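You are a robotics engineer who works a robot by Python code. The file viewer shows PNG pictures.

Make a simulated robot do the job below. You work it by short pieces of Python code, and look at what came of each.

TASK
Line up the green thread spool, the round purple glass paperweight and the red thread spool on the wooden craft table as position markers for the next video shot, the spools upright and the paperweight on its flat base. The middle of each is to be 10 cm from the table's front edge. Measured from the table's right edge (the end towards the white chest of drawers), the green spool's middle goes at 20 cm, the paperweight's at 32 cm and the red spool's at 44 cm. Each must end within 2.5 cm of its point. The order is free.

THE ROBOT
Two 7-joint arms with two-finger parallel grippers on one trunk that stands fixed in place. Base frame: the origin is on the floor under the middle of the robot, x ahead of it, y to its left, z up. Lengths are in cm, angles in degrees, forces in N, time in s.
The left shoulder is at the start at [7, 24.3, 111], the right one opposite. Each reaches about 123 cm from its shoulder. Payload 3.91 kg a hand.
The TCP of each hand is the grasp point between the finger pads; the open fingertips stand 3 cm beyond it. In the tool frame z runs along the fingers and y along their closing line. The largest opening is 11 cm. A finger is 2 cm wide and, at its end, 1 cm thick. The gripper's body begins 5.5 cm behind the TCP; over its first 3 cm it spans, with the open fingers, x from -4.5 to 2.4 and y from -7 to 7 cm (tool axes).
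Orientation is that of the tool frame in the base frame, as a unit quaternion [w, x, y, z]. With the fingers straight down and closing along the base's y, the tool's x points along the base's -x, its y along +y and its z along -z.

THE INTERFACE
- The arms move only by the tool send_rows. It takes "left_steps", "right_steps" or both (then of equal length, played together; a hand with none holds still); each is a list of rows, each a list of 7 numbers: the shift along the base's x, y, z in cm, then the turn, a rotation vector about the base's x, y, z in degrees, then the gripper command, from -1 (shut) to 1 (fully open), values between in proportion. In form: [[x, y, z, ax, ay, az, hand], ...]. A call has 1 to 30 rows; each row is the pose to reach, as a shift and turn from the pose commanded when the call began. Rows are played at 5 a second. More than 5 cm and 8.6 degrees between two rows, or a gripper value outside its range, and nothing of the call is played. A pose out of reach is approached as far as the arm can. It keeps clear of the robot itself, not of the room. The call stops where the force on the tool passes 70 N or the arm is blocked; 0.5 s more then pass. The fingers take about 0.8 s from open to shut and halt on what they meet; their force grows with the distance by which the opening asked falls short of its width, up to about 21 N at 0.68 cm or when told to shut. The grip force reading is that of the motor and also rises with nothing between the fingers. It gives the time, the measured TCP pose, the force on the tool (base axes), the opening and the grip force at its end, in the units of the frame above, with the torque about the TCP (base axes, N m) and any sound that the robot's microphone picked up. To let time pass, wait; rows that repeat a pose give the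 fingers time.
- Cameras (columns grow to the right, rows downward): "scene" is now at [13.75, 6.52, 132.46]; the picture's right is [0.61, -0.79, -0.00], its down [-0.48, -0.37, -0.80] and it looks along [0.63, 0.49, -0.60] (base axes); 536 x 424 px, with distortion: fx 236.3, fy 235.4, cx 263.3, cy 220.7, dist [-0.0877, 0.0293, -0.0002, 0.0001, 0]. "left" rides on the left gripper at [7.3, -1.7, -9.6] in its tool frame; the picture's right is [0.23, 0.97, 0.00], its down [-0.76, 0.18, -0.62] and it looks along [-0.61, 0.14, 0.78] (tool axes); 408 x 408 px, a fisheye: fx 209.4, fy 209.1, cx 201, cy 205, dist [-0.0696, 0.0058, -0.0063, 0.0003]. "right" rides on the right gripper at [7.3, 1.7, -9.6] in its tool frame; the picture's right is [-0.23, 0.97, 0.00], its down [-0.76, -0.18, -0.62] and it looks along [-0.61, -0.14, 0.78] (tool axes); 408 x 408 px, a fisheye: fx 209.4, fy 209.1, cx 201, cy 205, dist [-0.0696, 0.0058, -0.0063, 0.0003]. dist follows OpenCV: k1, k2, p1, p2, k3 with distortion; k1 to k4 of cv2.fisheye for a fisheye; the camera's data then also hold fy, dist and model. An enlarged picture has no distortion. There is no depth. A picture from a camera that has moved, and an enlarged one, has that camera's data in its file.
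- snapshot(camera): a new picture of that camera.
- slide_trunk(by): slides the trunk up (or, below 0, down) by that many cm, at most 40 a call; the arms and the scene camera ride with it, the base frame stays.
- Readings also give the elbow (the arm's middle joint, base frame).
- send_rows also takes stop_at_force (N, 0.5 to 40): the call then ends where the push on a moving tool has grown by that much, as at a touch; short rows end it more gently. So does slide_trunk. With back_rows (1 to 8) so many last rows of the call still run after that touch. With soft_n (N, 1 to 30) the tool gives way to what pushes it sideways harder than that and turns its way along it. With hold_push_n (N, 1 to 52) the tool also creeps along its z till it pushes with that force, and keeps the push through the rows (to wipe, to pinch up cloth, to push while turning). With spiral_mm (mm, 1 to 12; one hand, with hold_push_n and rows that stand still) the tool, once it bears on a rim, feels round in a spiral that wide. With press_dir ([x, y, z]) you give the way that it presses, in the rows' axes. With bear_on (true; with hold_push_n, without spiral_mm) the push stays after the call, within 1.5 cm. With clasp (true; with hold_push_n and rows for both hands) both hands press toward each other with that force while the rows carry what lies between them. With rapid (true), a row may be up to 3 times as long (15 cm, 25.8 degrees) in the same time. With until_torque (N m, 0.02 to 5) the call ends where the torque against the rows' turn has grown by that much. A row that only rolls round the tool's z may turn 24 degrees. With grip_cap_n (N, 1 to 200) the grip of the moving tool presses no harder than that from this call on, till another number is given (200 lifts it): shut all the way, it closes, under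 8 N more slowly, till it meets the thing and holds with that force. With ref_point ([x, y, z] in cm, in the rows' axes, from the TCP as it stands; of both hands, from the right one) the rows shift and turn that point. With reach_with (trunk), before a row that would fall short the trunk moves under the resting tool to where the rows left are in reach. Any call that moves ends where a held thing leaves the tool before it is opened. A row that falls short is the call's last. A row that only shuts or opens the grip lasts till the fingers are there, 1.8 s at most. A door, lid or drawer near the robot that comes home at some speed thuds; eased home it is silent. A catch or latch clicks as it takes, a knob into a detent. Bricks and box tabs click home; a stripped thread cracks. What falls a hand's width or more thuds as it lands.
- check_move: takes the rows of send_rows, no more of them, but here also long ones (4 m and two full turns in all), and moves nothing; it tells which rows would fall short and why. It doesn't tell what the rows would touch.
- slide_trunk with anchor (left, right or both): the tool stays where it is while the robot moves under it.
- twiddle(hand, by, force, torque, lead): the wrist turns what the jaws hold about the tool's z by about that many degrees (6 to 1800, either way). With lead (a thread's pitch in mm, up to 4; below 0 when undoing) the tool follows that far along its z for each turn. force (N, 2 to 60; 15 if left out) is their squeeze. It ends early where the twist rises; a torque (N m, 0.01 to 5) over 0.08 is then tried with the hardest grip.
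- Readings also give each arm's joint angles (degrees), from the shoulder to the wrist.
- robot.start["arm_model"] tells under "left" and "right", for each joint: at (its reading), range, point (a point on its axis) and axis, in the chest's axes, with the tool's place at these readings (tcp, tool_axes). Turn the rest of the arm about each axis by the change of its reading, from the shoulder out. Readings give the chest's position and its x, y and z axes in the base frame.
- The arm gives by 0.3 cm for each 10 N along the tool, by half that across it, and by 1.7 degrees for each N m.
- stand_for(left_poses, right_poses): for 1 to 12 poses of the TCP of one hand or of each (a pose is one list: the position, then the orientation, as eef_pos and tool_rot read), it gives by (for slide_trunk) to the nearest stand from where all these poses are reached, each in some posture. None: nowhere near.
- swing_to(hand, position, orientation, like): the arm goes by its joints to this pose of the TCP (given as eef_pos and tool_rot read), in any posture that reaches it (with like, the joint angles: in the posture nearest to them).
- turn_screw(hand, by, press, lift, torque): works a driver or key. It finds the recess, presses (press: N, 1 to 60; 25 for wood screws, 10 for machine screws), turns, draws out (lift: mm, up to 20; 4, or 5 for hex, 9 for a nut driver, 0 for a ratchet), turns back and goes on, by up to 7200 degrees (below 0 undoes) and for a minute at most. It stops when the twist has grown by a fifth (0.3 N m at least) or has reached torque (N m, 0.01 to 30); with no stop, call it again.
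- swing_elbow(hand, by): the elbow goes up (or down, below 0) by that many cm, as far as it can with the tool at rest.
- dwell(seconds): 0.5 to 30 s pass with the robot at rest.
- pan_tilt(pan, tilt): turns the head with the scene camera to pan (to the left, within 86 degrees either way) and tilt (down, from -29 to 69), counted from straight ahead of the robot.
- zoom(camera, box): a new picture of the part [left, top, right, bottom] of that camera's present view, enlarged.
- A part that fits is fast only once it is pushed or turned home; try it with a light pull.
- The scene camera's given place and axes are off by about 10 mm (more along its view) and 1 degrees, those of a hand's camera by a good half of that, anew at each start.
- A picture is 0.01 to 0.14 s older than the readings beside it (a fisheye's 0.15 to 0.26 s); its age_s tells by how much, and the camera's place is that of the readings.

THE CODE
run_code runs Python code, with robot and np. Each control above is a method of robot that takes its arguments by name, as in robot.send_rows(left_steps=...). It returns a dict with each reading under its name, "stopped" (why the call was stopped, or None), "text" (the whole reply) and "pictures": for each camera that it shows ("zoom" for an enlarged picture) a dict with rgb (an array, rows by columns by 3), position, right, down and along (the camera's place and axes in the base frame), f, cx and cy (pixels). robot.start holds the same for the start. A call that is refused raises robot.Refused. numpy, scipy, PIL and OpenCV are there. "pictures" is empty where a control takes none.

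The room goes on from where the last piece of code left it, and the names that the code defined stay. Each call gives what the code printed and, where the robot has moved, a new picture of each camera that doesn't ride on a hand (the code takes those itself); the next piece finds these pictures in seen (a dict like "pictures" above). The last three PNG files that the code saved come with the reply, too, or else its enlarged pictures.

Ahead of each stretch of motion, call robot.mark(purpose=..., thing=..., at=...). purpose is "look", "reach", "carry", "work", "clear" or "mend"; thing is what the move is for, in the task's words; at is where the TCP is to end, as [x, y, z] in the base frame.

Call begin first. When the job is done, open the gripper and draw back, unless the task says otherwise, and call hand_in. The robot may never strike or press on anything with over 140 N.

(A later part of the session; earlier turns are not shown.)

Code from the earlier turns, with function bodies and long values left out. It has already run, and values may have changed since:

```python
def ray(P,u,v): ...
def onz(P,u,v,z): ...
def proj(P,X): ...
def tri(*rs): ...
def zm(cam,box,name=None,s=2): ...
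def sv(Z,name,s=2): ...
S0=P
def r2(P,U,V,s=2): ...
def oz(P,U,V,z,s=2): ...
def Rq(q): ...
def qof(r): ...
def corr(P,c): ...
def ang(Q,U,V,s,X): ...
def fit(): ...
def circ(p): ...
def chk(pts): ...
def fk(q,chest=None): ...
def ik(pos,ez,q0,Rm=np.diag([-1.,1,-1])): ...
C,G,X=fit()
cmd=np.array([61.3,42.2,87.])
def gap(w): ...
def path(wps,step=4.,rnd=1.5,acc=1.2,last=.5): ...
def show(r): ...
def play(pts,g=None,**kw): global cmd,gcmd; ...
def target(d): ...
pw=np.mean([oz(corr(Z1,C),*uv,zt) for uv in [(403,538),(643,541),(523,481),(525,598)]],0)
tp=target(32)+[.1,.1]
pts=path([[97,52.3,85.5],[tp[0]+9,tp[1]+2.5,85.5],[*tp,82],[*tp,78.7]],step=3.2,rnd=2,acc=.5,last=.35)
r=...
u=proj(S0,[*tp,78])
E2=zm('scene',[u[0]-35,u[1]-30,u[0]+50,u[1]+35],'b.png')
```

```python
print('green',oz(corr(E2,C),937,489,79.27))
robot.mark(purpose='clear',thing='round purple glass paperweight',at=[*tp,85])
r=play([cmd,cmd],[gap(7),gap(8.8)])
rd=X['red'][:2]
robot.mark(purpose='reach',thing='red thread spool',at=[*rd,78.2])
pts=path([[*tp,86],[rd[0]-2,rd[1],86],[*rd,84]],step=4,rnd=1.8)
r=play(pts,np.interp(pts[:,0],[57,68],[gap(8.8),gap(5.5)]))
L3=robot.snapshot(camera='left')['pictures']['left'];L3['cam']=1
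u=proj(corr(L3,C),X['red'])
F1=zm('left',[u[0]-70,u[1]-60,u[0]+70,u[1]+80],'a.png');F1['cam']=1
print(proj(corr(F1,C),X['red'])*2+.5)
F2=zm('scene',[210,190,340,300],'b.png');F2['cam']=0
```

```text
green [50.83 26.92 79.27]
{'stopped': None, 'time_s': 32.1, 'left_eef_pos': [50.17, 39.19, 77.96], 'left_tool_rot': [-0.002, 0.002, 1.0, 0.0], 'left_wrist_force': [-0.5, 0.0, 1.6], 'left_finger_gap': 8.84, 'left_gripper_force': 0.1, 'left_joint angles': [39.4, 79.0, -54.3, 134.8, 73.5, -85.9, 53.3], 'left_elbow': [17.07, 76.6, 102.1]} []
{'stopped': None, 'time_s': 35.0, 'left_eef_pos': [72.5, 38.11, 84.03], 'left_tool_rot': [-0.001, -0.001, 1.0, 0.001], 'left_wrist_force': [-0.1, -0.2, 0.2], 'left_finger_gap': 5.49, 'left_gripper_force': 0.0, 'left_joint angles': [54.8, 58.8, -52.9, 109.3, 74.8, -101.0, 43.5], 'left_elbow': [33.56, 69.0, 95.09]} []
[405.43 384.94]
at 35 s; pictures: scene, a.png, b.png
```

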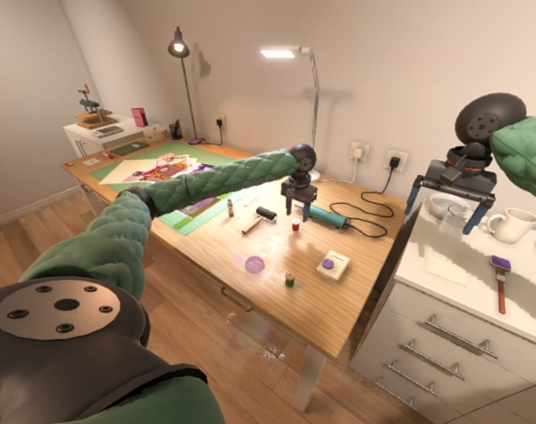

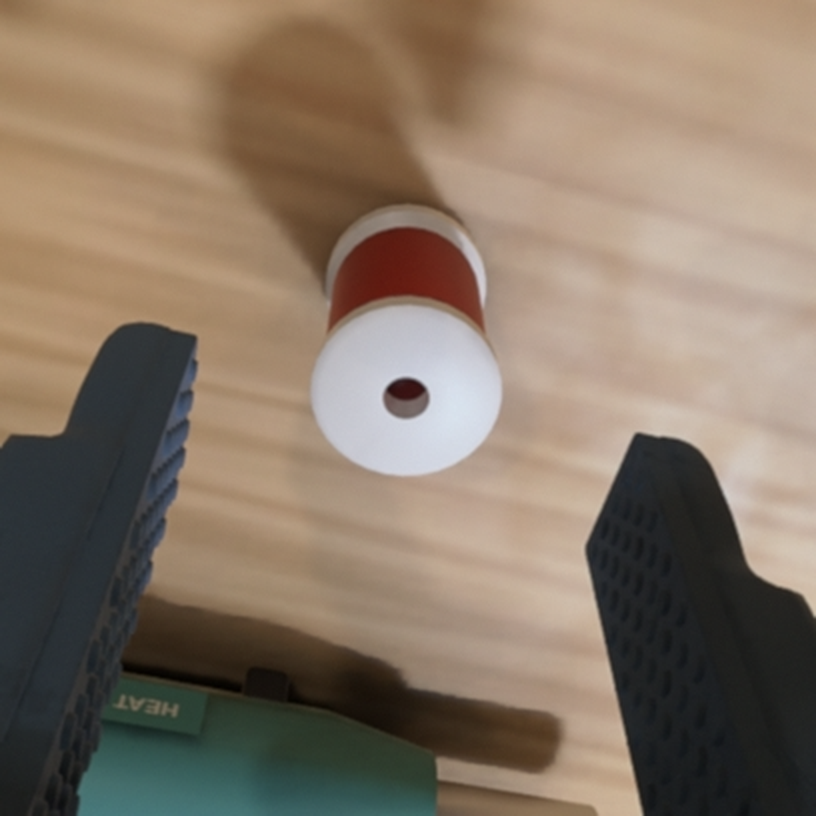

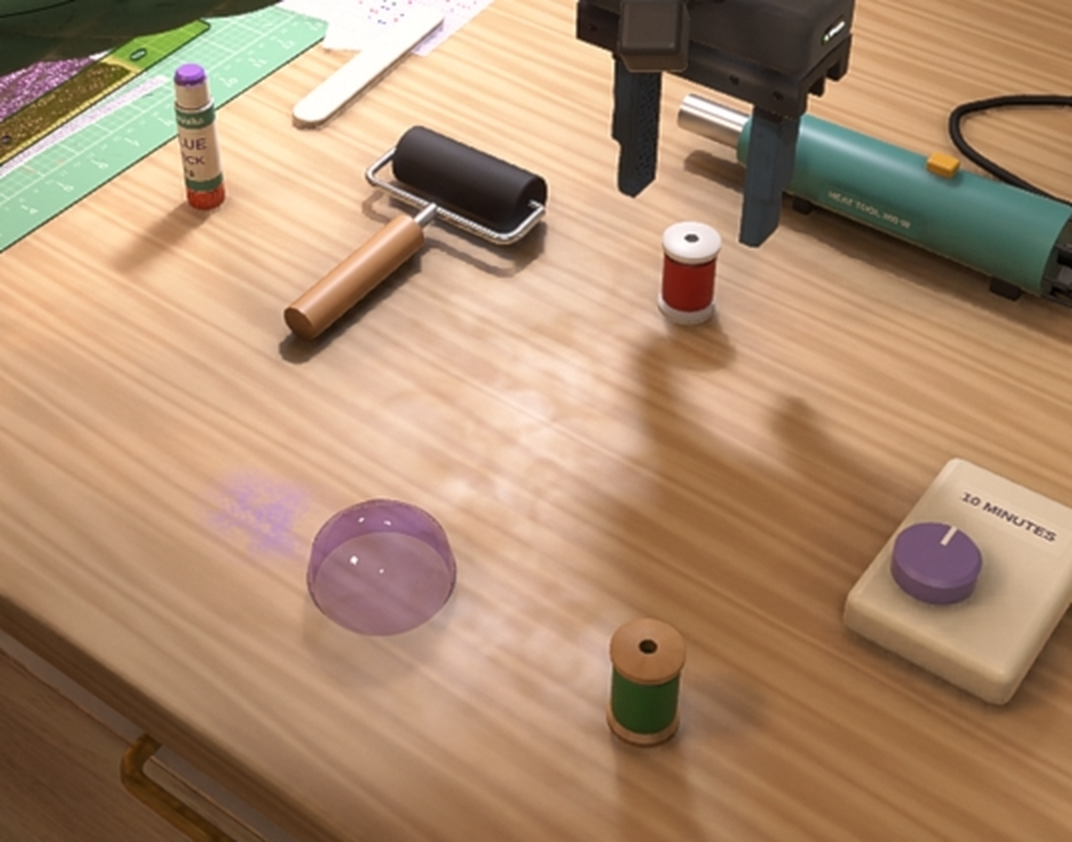

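```python
rr,e=tri(r2(corr(F1,C),406,398),r2(corr(F2,C),692,238));print(rr,e)
rd=rr[:2]
robot.mark(purpose='reach',thing='red thread spool',at=[*rd,78.05])
r=play(path([[*rd,78.05]],step=1.6,acc=.5,last=.2))
if not r['stopped']:
    r=play([cmd],-1,grip_cap_n=12)
zm('left',[110,110,310,290],'a.png');zm('scene',[260,195,330,250],'b.png');
```

```text
[72.72 38.3  79.14] [np.float64(0.050049279072155464), np.float64(0.05004927907217632)]
{'stopped': None, 'time_s': 36.9, 'left_eef_pos': [72.6, 38.36, 78.03], 'left_tool_rot': [0.0, -0.001, 1.0, 0.001], 'left_wrist_force': [-1.2, -0.7, 0.3], 'left_finger_gap': 5.49, 'left_gripper_force': 0.0, 'left_joint angles': [51.6, 58.6, -55.2, 107.7, 71.6, -96.1, 42.4], 'left_elbow': [32.46, 68.71, 93.49]} []
{'stopped': None, 'time_s': 38.6, 'left_eef_pos': [72.63, 38.34, 78.08], 'left_tool_rot': [-0.001, -0.001, 1.0, 0.001], 'left_wrist_force': [-0.3, 0.7, 0.3], 'left_finger_gap': 2.71, 'left_gripper_force': 10.3, 'left_joint angles': [51.6, 58.5, -55.1, 107.7, 71.7, -96.2, 42.3], 'left_elbow': [32.55, 68.84, 93.54]} []
at 39 s; pictures: scene, a.png, b.png
```

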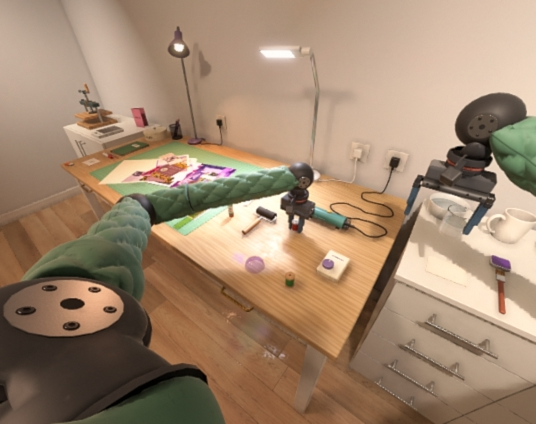

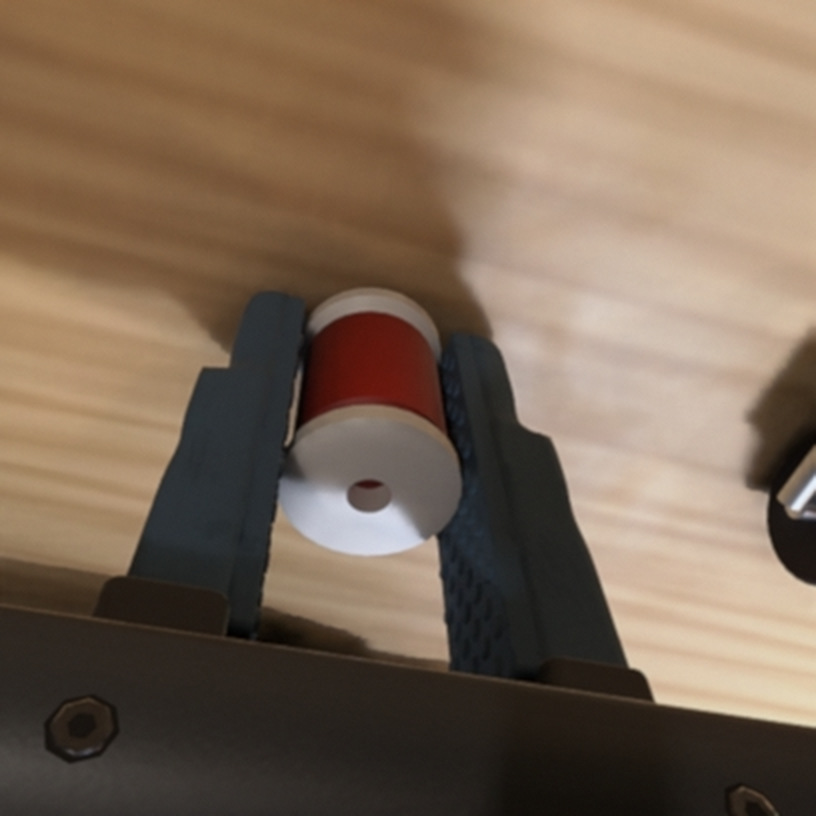

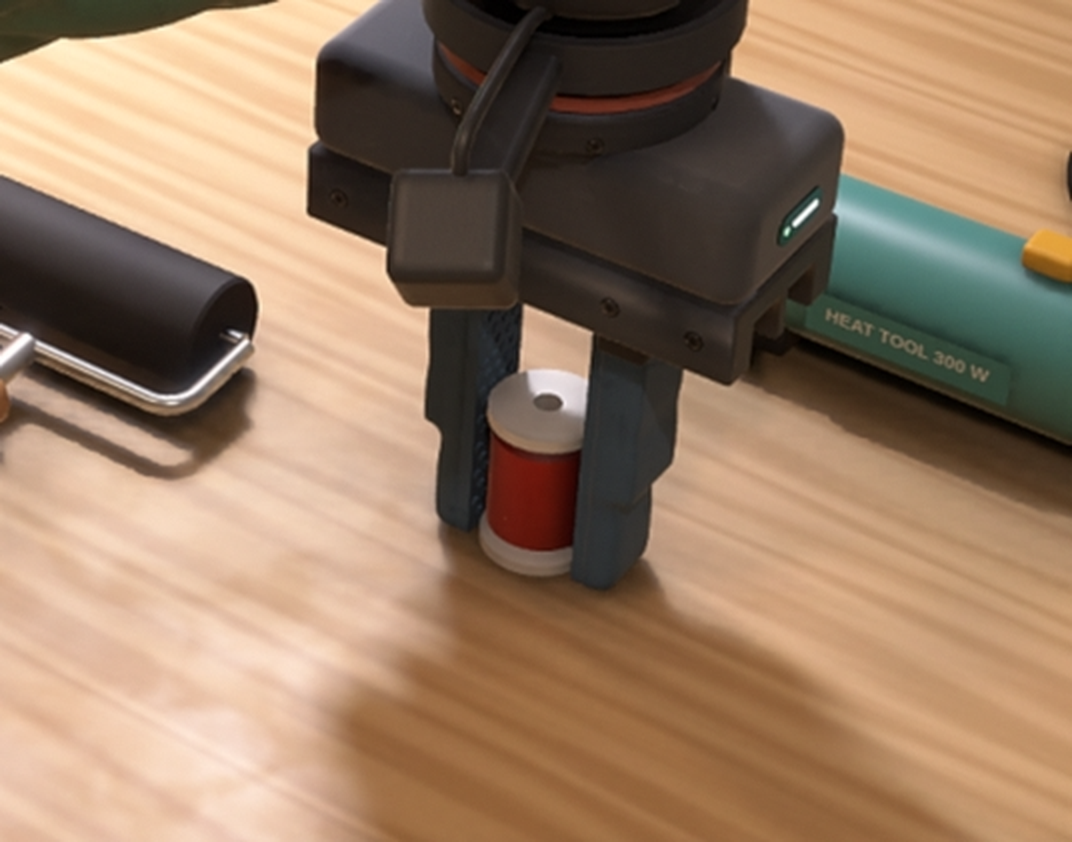

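```python
tr=target(44)+[.15,.1]
robot.mark(purpose='carry',thing='red thread spool',at=[*tr,78.0])
r=play(path([[*rd,83.5],[*tr,83.5],[*tr,78.0]],step=3.5,last=.22))
zm('left',[110,110,310,290],'a.png');zm('scene',[190,205,310,300],'b.png');
```

```text
{'stopped': None, 'time_s': 42.6, 'left_eef_pos': [50.23, 51.43, 78.12], 'left_tool_rot': [-0.001, -0.001, 1.0, 0.0], 'left_wrist_force': [-0.1, 0.9, 1.9], 'left_finger_gap': 2.71, 'left_gripper_force': 12.4, 'left_joint angles': [37.4, 91.2, -55.1, 128.4, 79.3, -75.6, 39.1], 'left_elbow': [9.77, 78.4, 110.67]} []
at 43 s; pictures: scene, a.png, b.png
```

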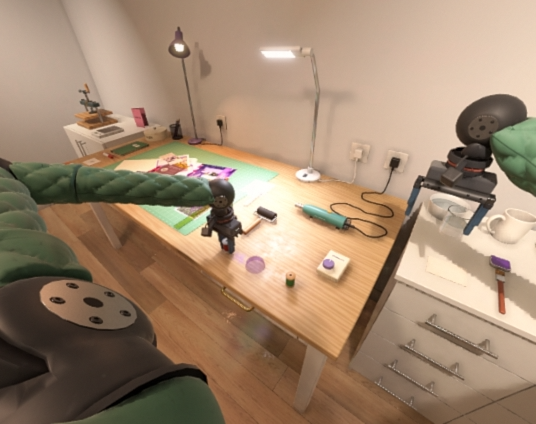

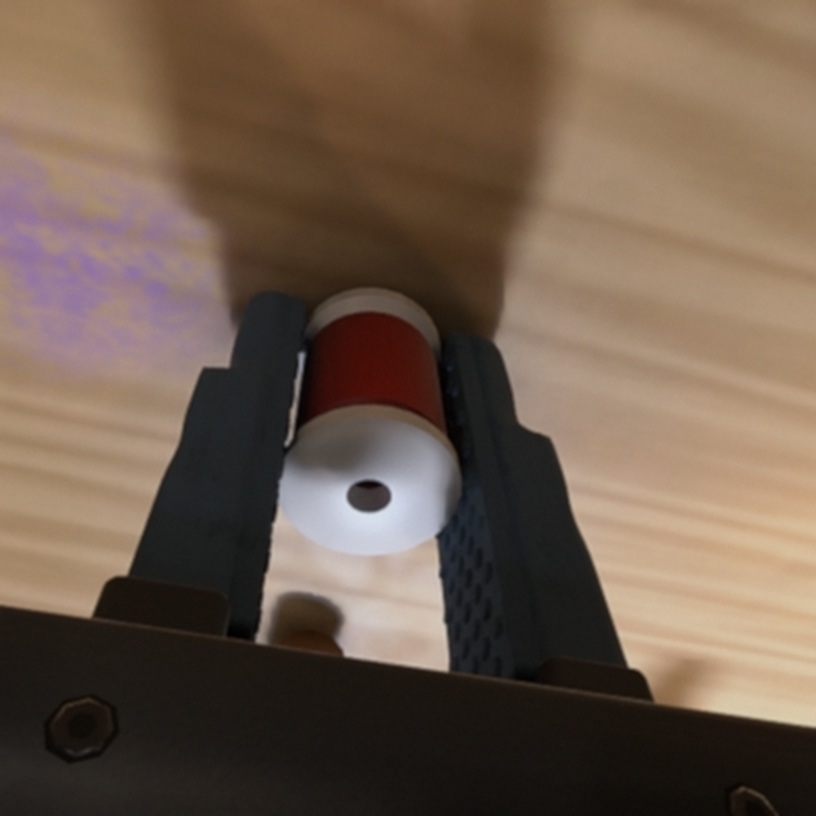

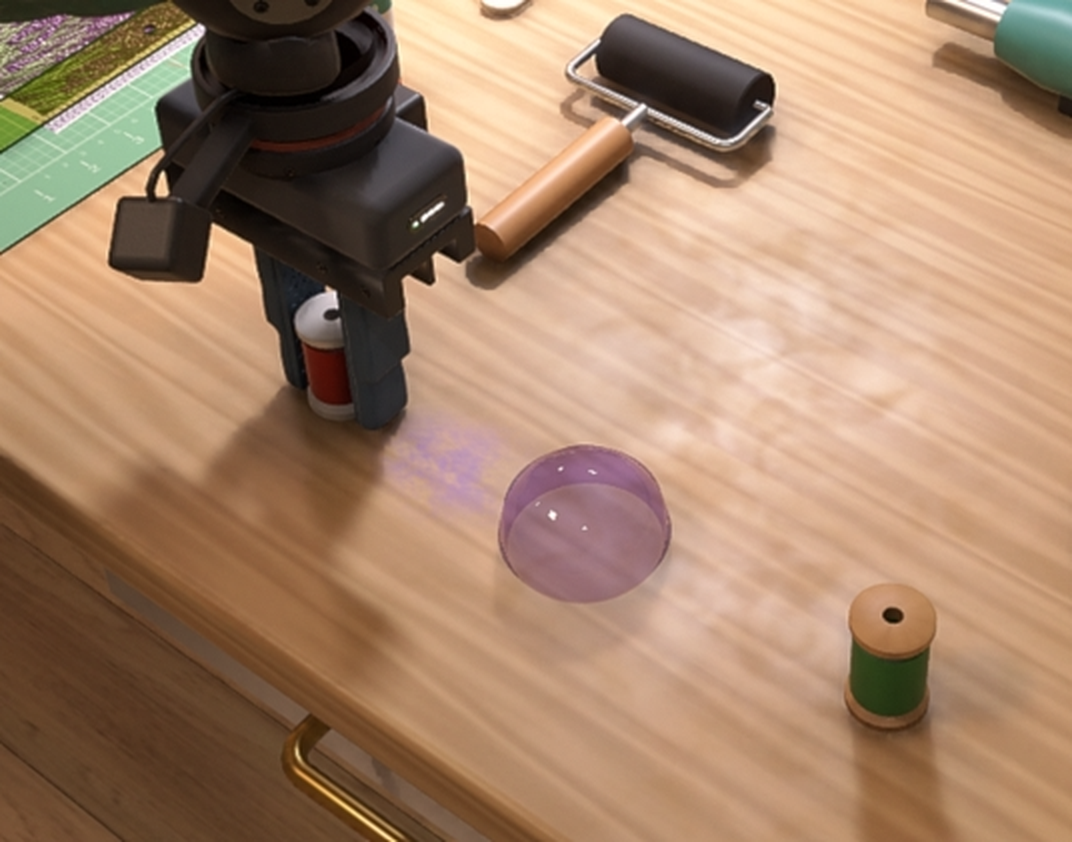

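```python
robot.mark(purpose='clear',thing='red thread spool',at=[47,54,96])
r=play([cmd,cmd],[gap(3.6),gap(6)])
pts=path([[*tr,88],[47,54,96]],step=3.5)
r=play(pts,np.interp(pts[:,2],[79,90],[gap(6),1]))
H1=zm('scene',[190,205,365,375],'a.png',3);H1['cam']=0
H2=zm('left',[20,90,260,260],'b.png',3);H2['cam']=1
H3=zm('scene',[60,120,420,400],'c.png',2)
```

```text
{'stopped': None, 'time_s': 44.0, 'left_eef_pos': [50.23, 51.44, 78.08], 'left_tool_rot': [0.0, -0.001, 1.0, 0.002], 'left_wrist_force': [0.5, 1.1, -0.7], 'left_finger_gap': 6.04, 'left_gripper_force': 0.0, 'left_joint angles': [37.4, 91.2, -55.2, 128.5, 78.8, -75.4, 39.3], 'left_elbow': [9.82, 78.54, 110.73]} []
{'stopped': None, 'time_s': 46.3, 'left_eef_pos': [47.04, 53.95, 95.94], 'left_tool_rot': [0.0, -0.001, 1.0, 0.001], 'left_wrist_force': [0.3, -0.9, -0.3], 'left_finger_gap': 11.0, 'left_gripper_force': 0.1, 'left_joint angles': [48.0, 101.8, -46.7, 132.2, 96.7, -86.0, 33.5], 'left_elbow': [2.33, 77.77, 118.65]} []
at 46 s; pictures: scene, a.png, b.png, c.png
```

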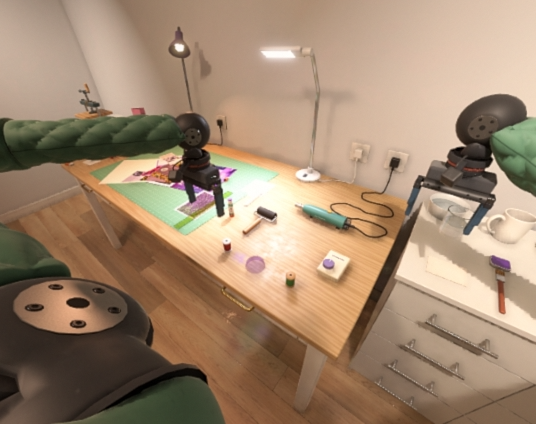

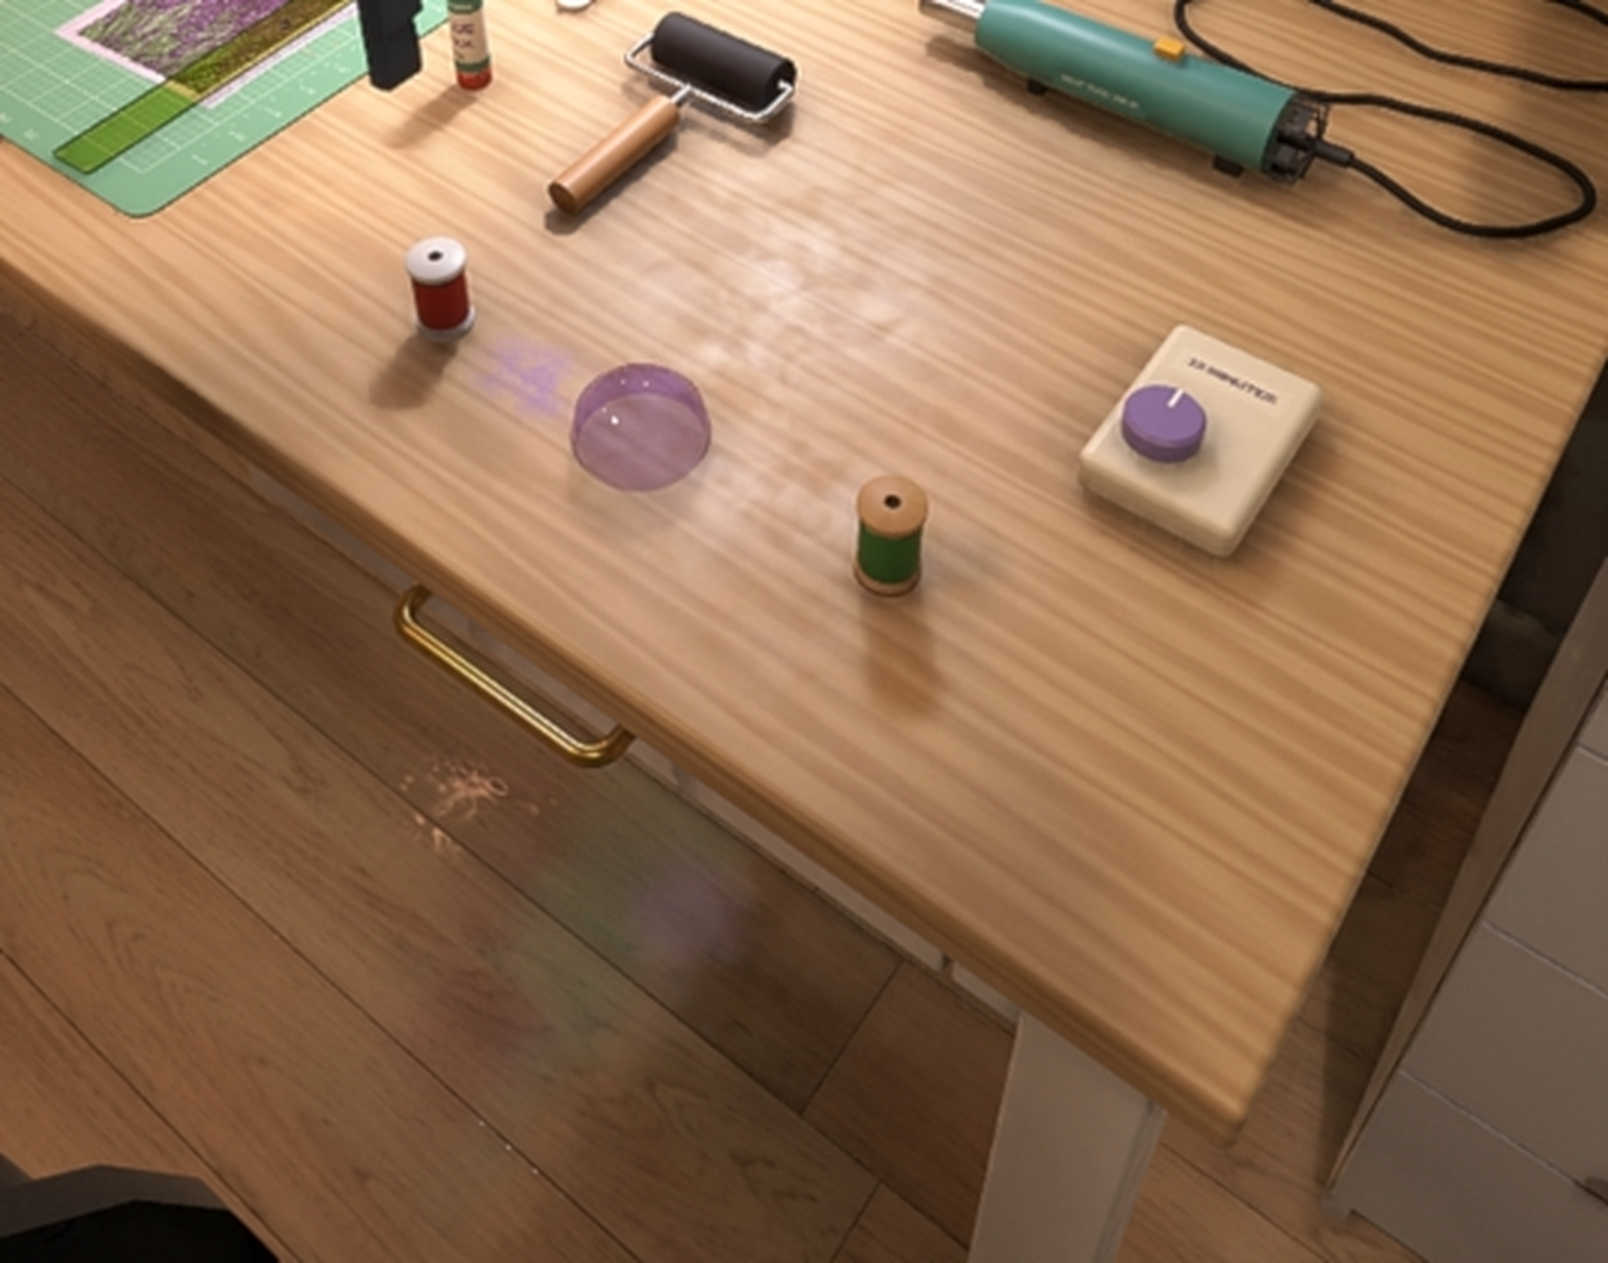

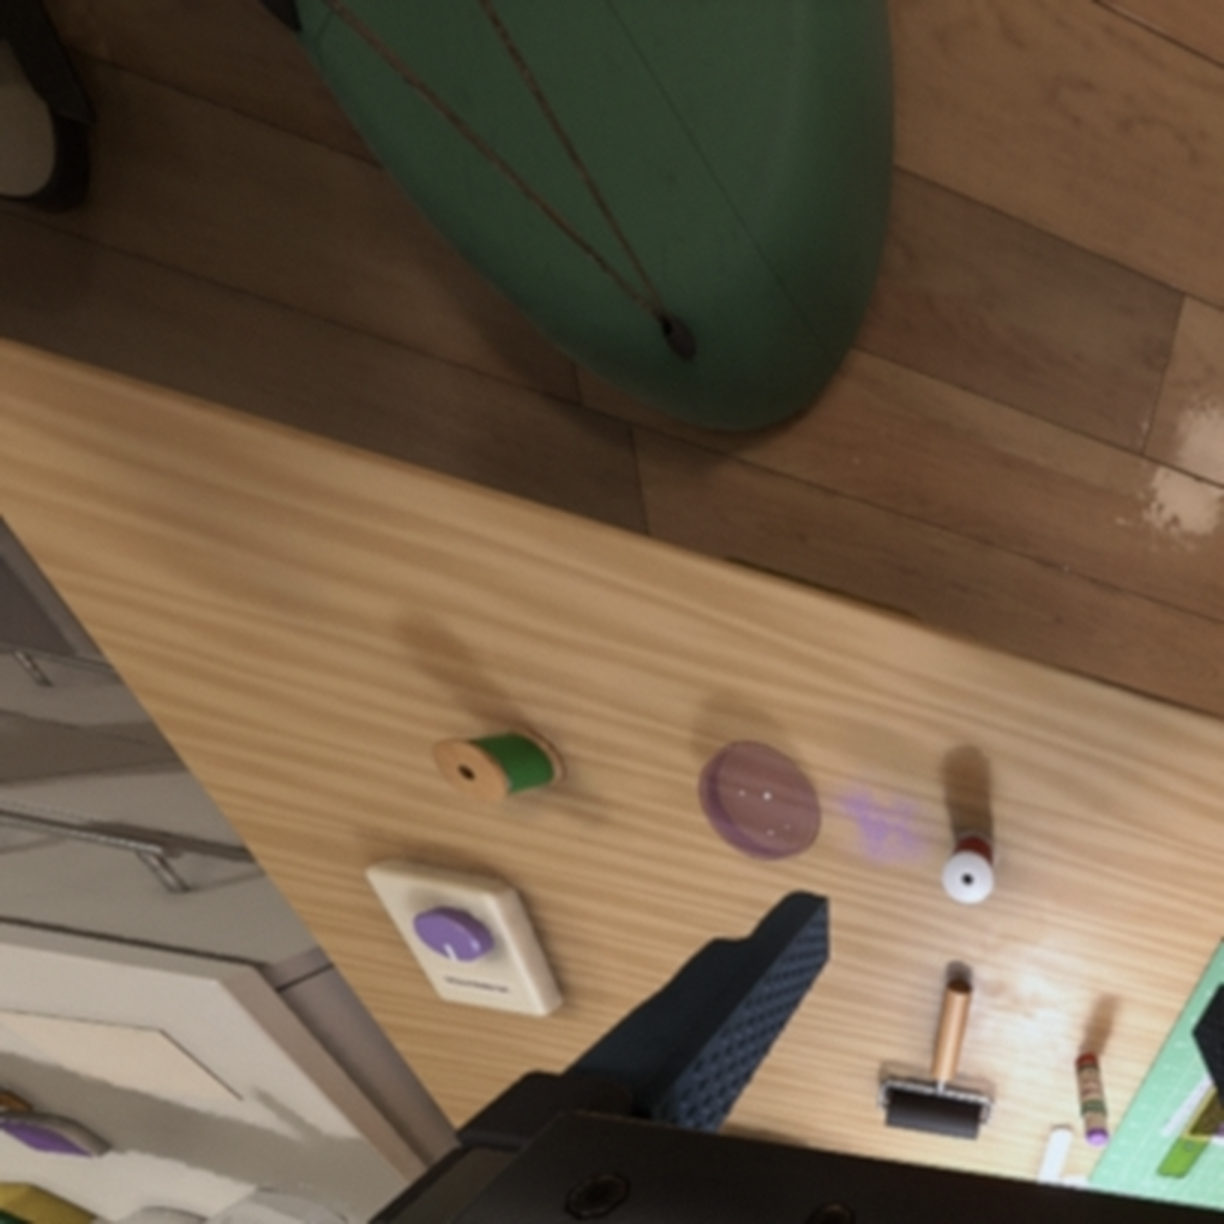

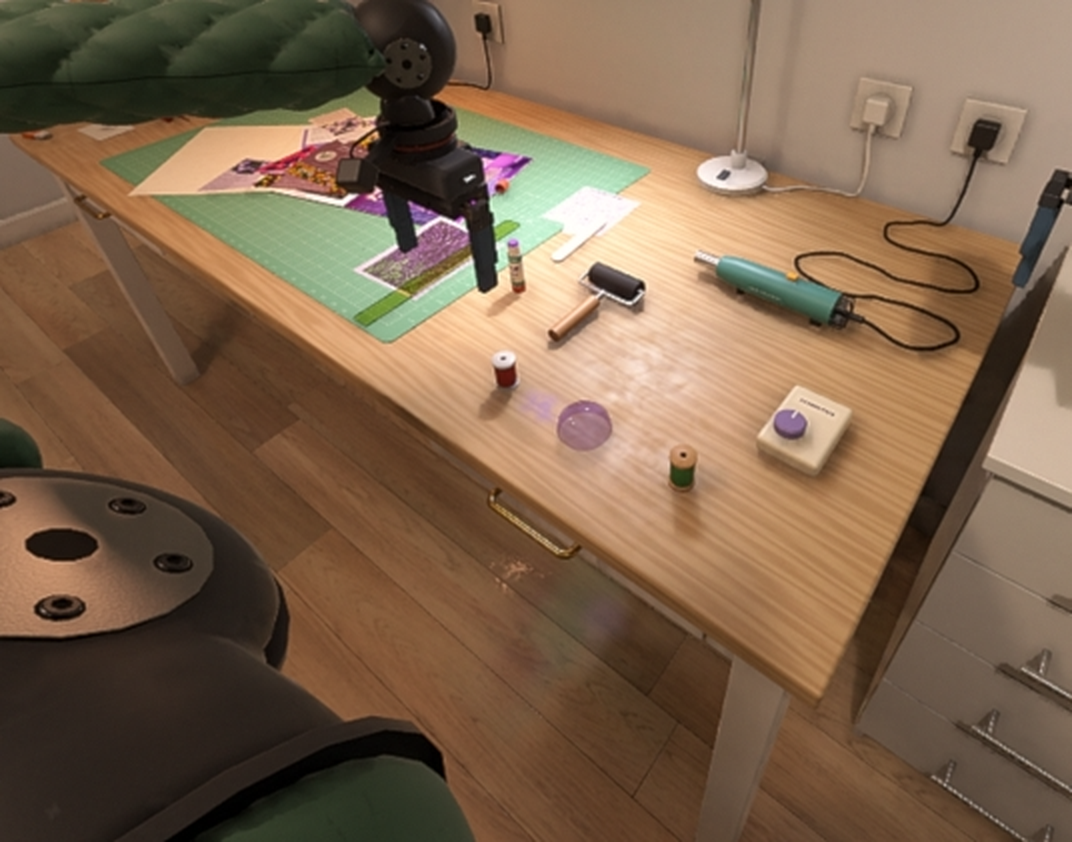

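```python
h1,h2=corr(H1,C),corr(H2,C)
def dl(p,a,b):
    d=(b-a)[:2]/np.linalg.norm((b-a)[:2]);e=(p-a)[:2];return abs(d[0]*e[1]-d[1]*e[0])
f=[oz(h2,*uv,74.75,3) for uv in [(0,337),(1224,718)]];g=[oz(h2,*uv,74.75,3) for uv in [(0,513),(457,1132)]]
for n,a,b in [('green',(892,501),(466,773)),('paperweight',(641,442),(769,795)),('red',(434,256),(967,879))]:
    p,e=tri(r2(h1,*a,3),r2(h2,*b,3));print(n,p,np.array(e),'front %.1f right %.1f'%(dl(p,*f),dl(p,*g)))
```

```text
green [50.73 26.96 79.29] [0.08 0.08] front 10.9 right 19.7
paperweight [49.85 39.24 74.98] [0.2 0.2] front 9.9 right 32.0
red [50.2  51.4  79.29] [0.03 0.03] front 10.2 right 44.1
at 46 s; pictures: none, as the robot has not moved
```

Request:
hand_in()

```text
Handed in.
```

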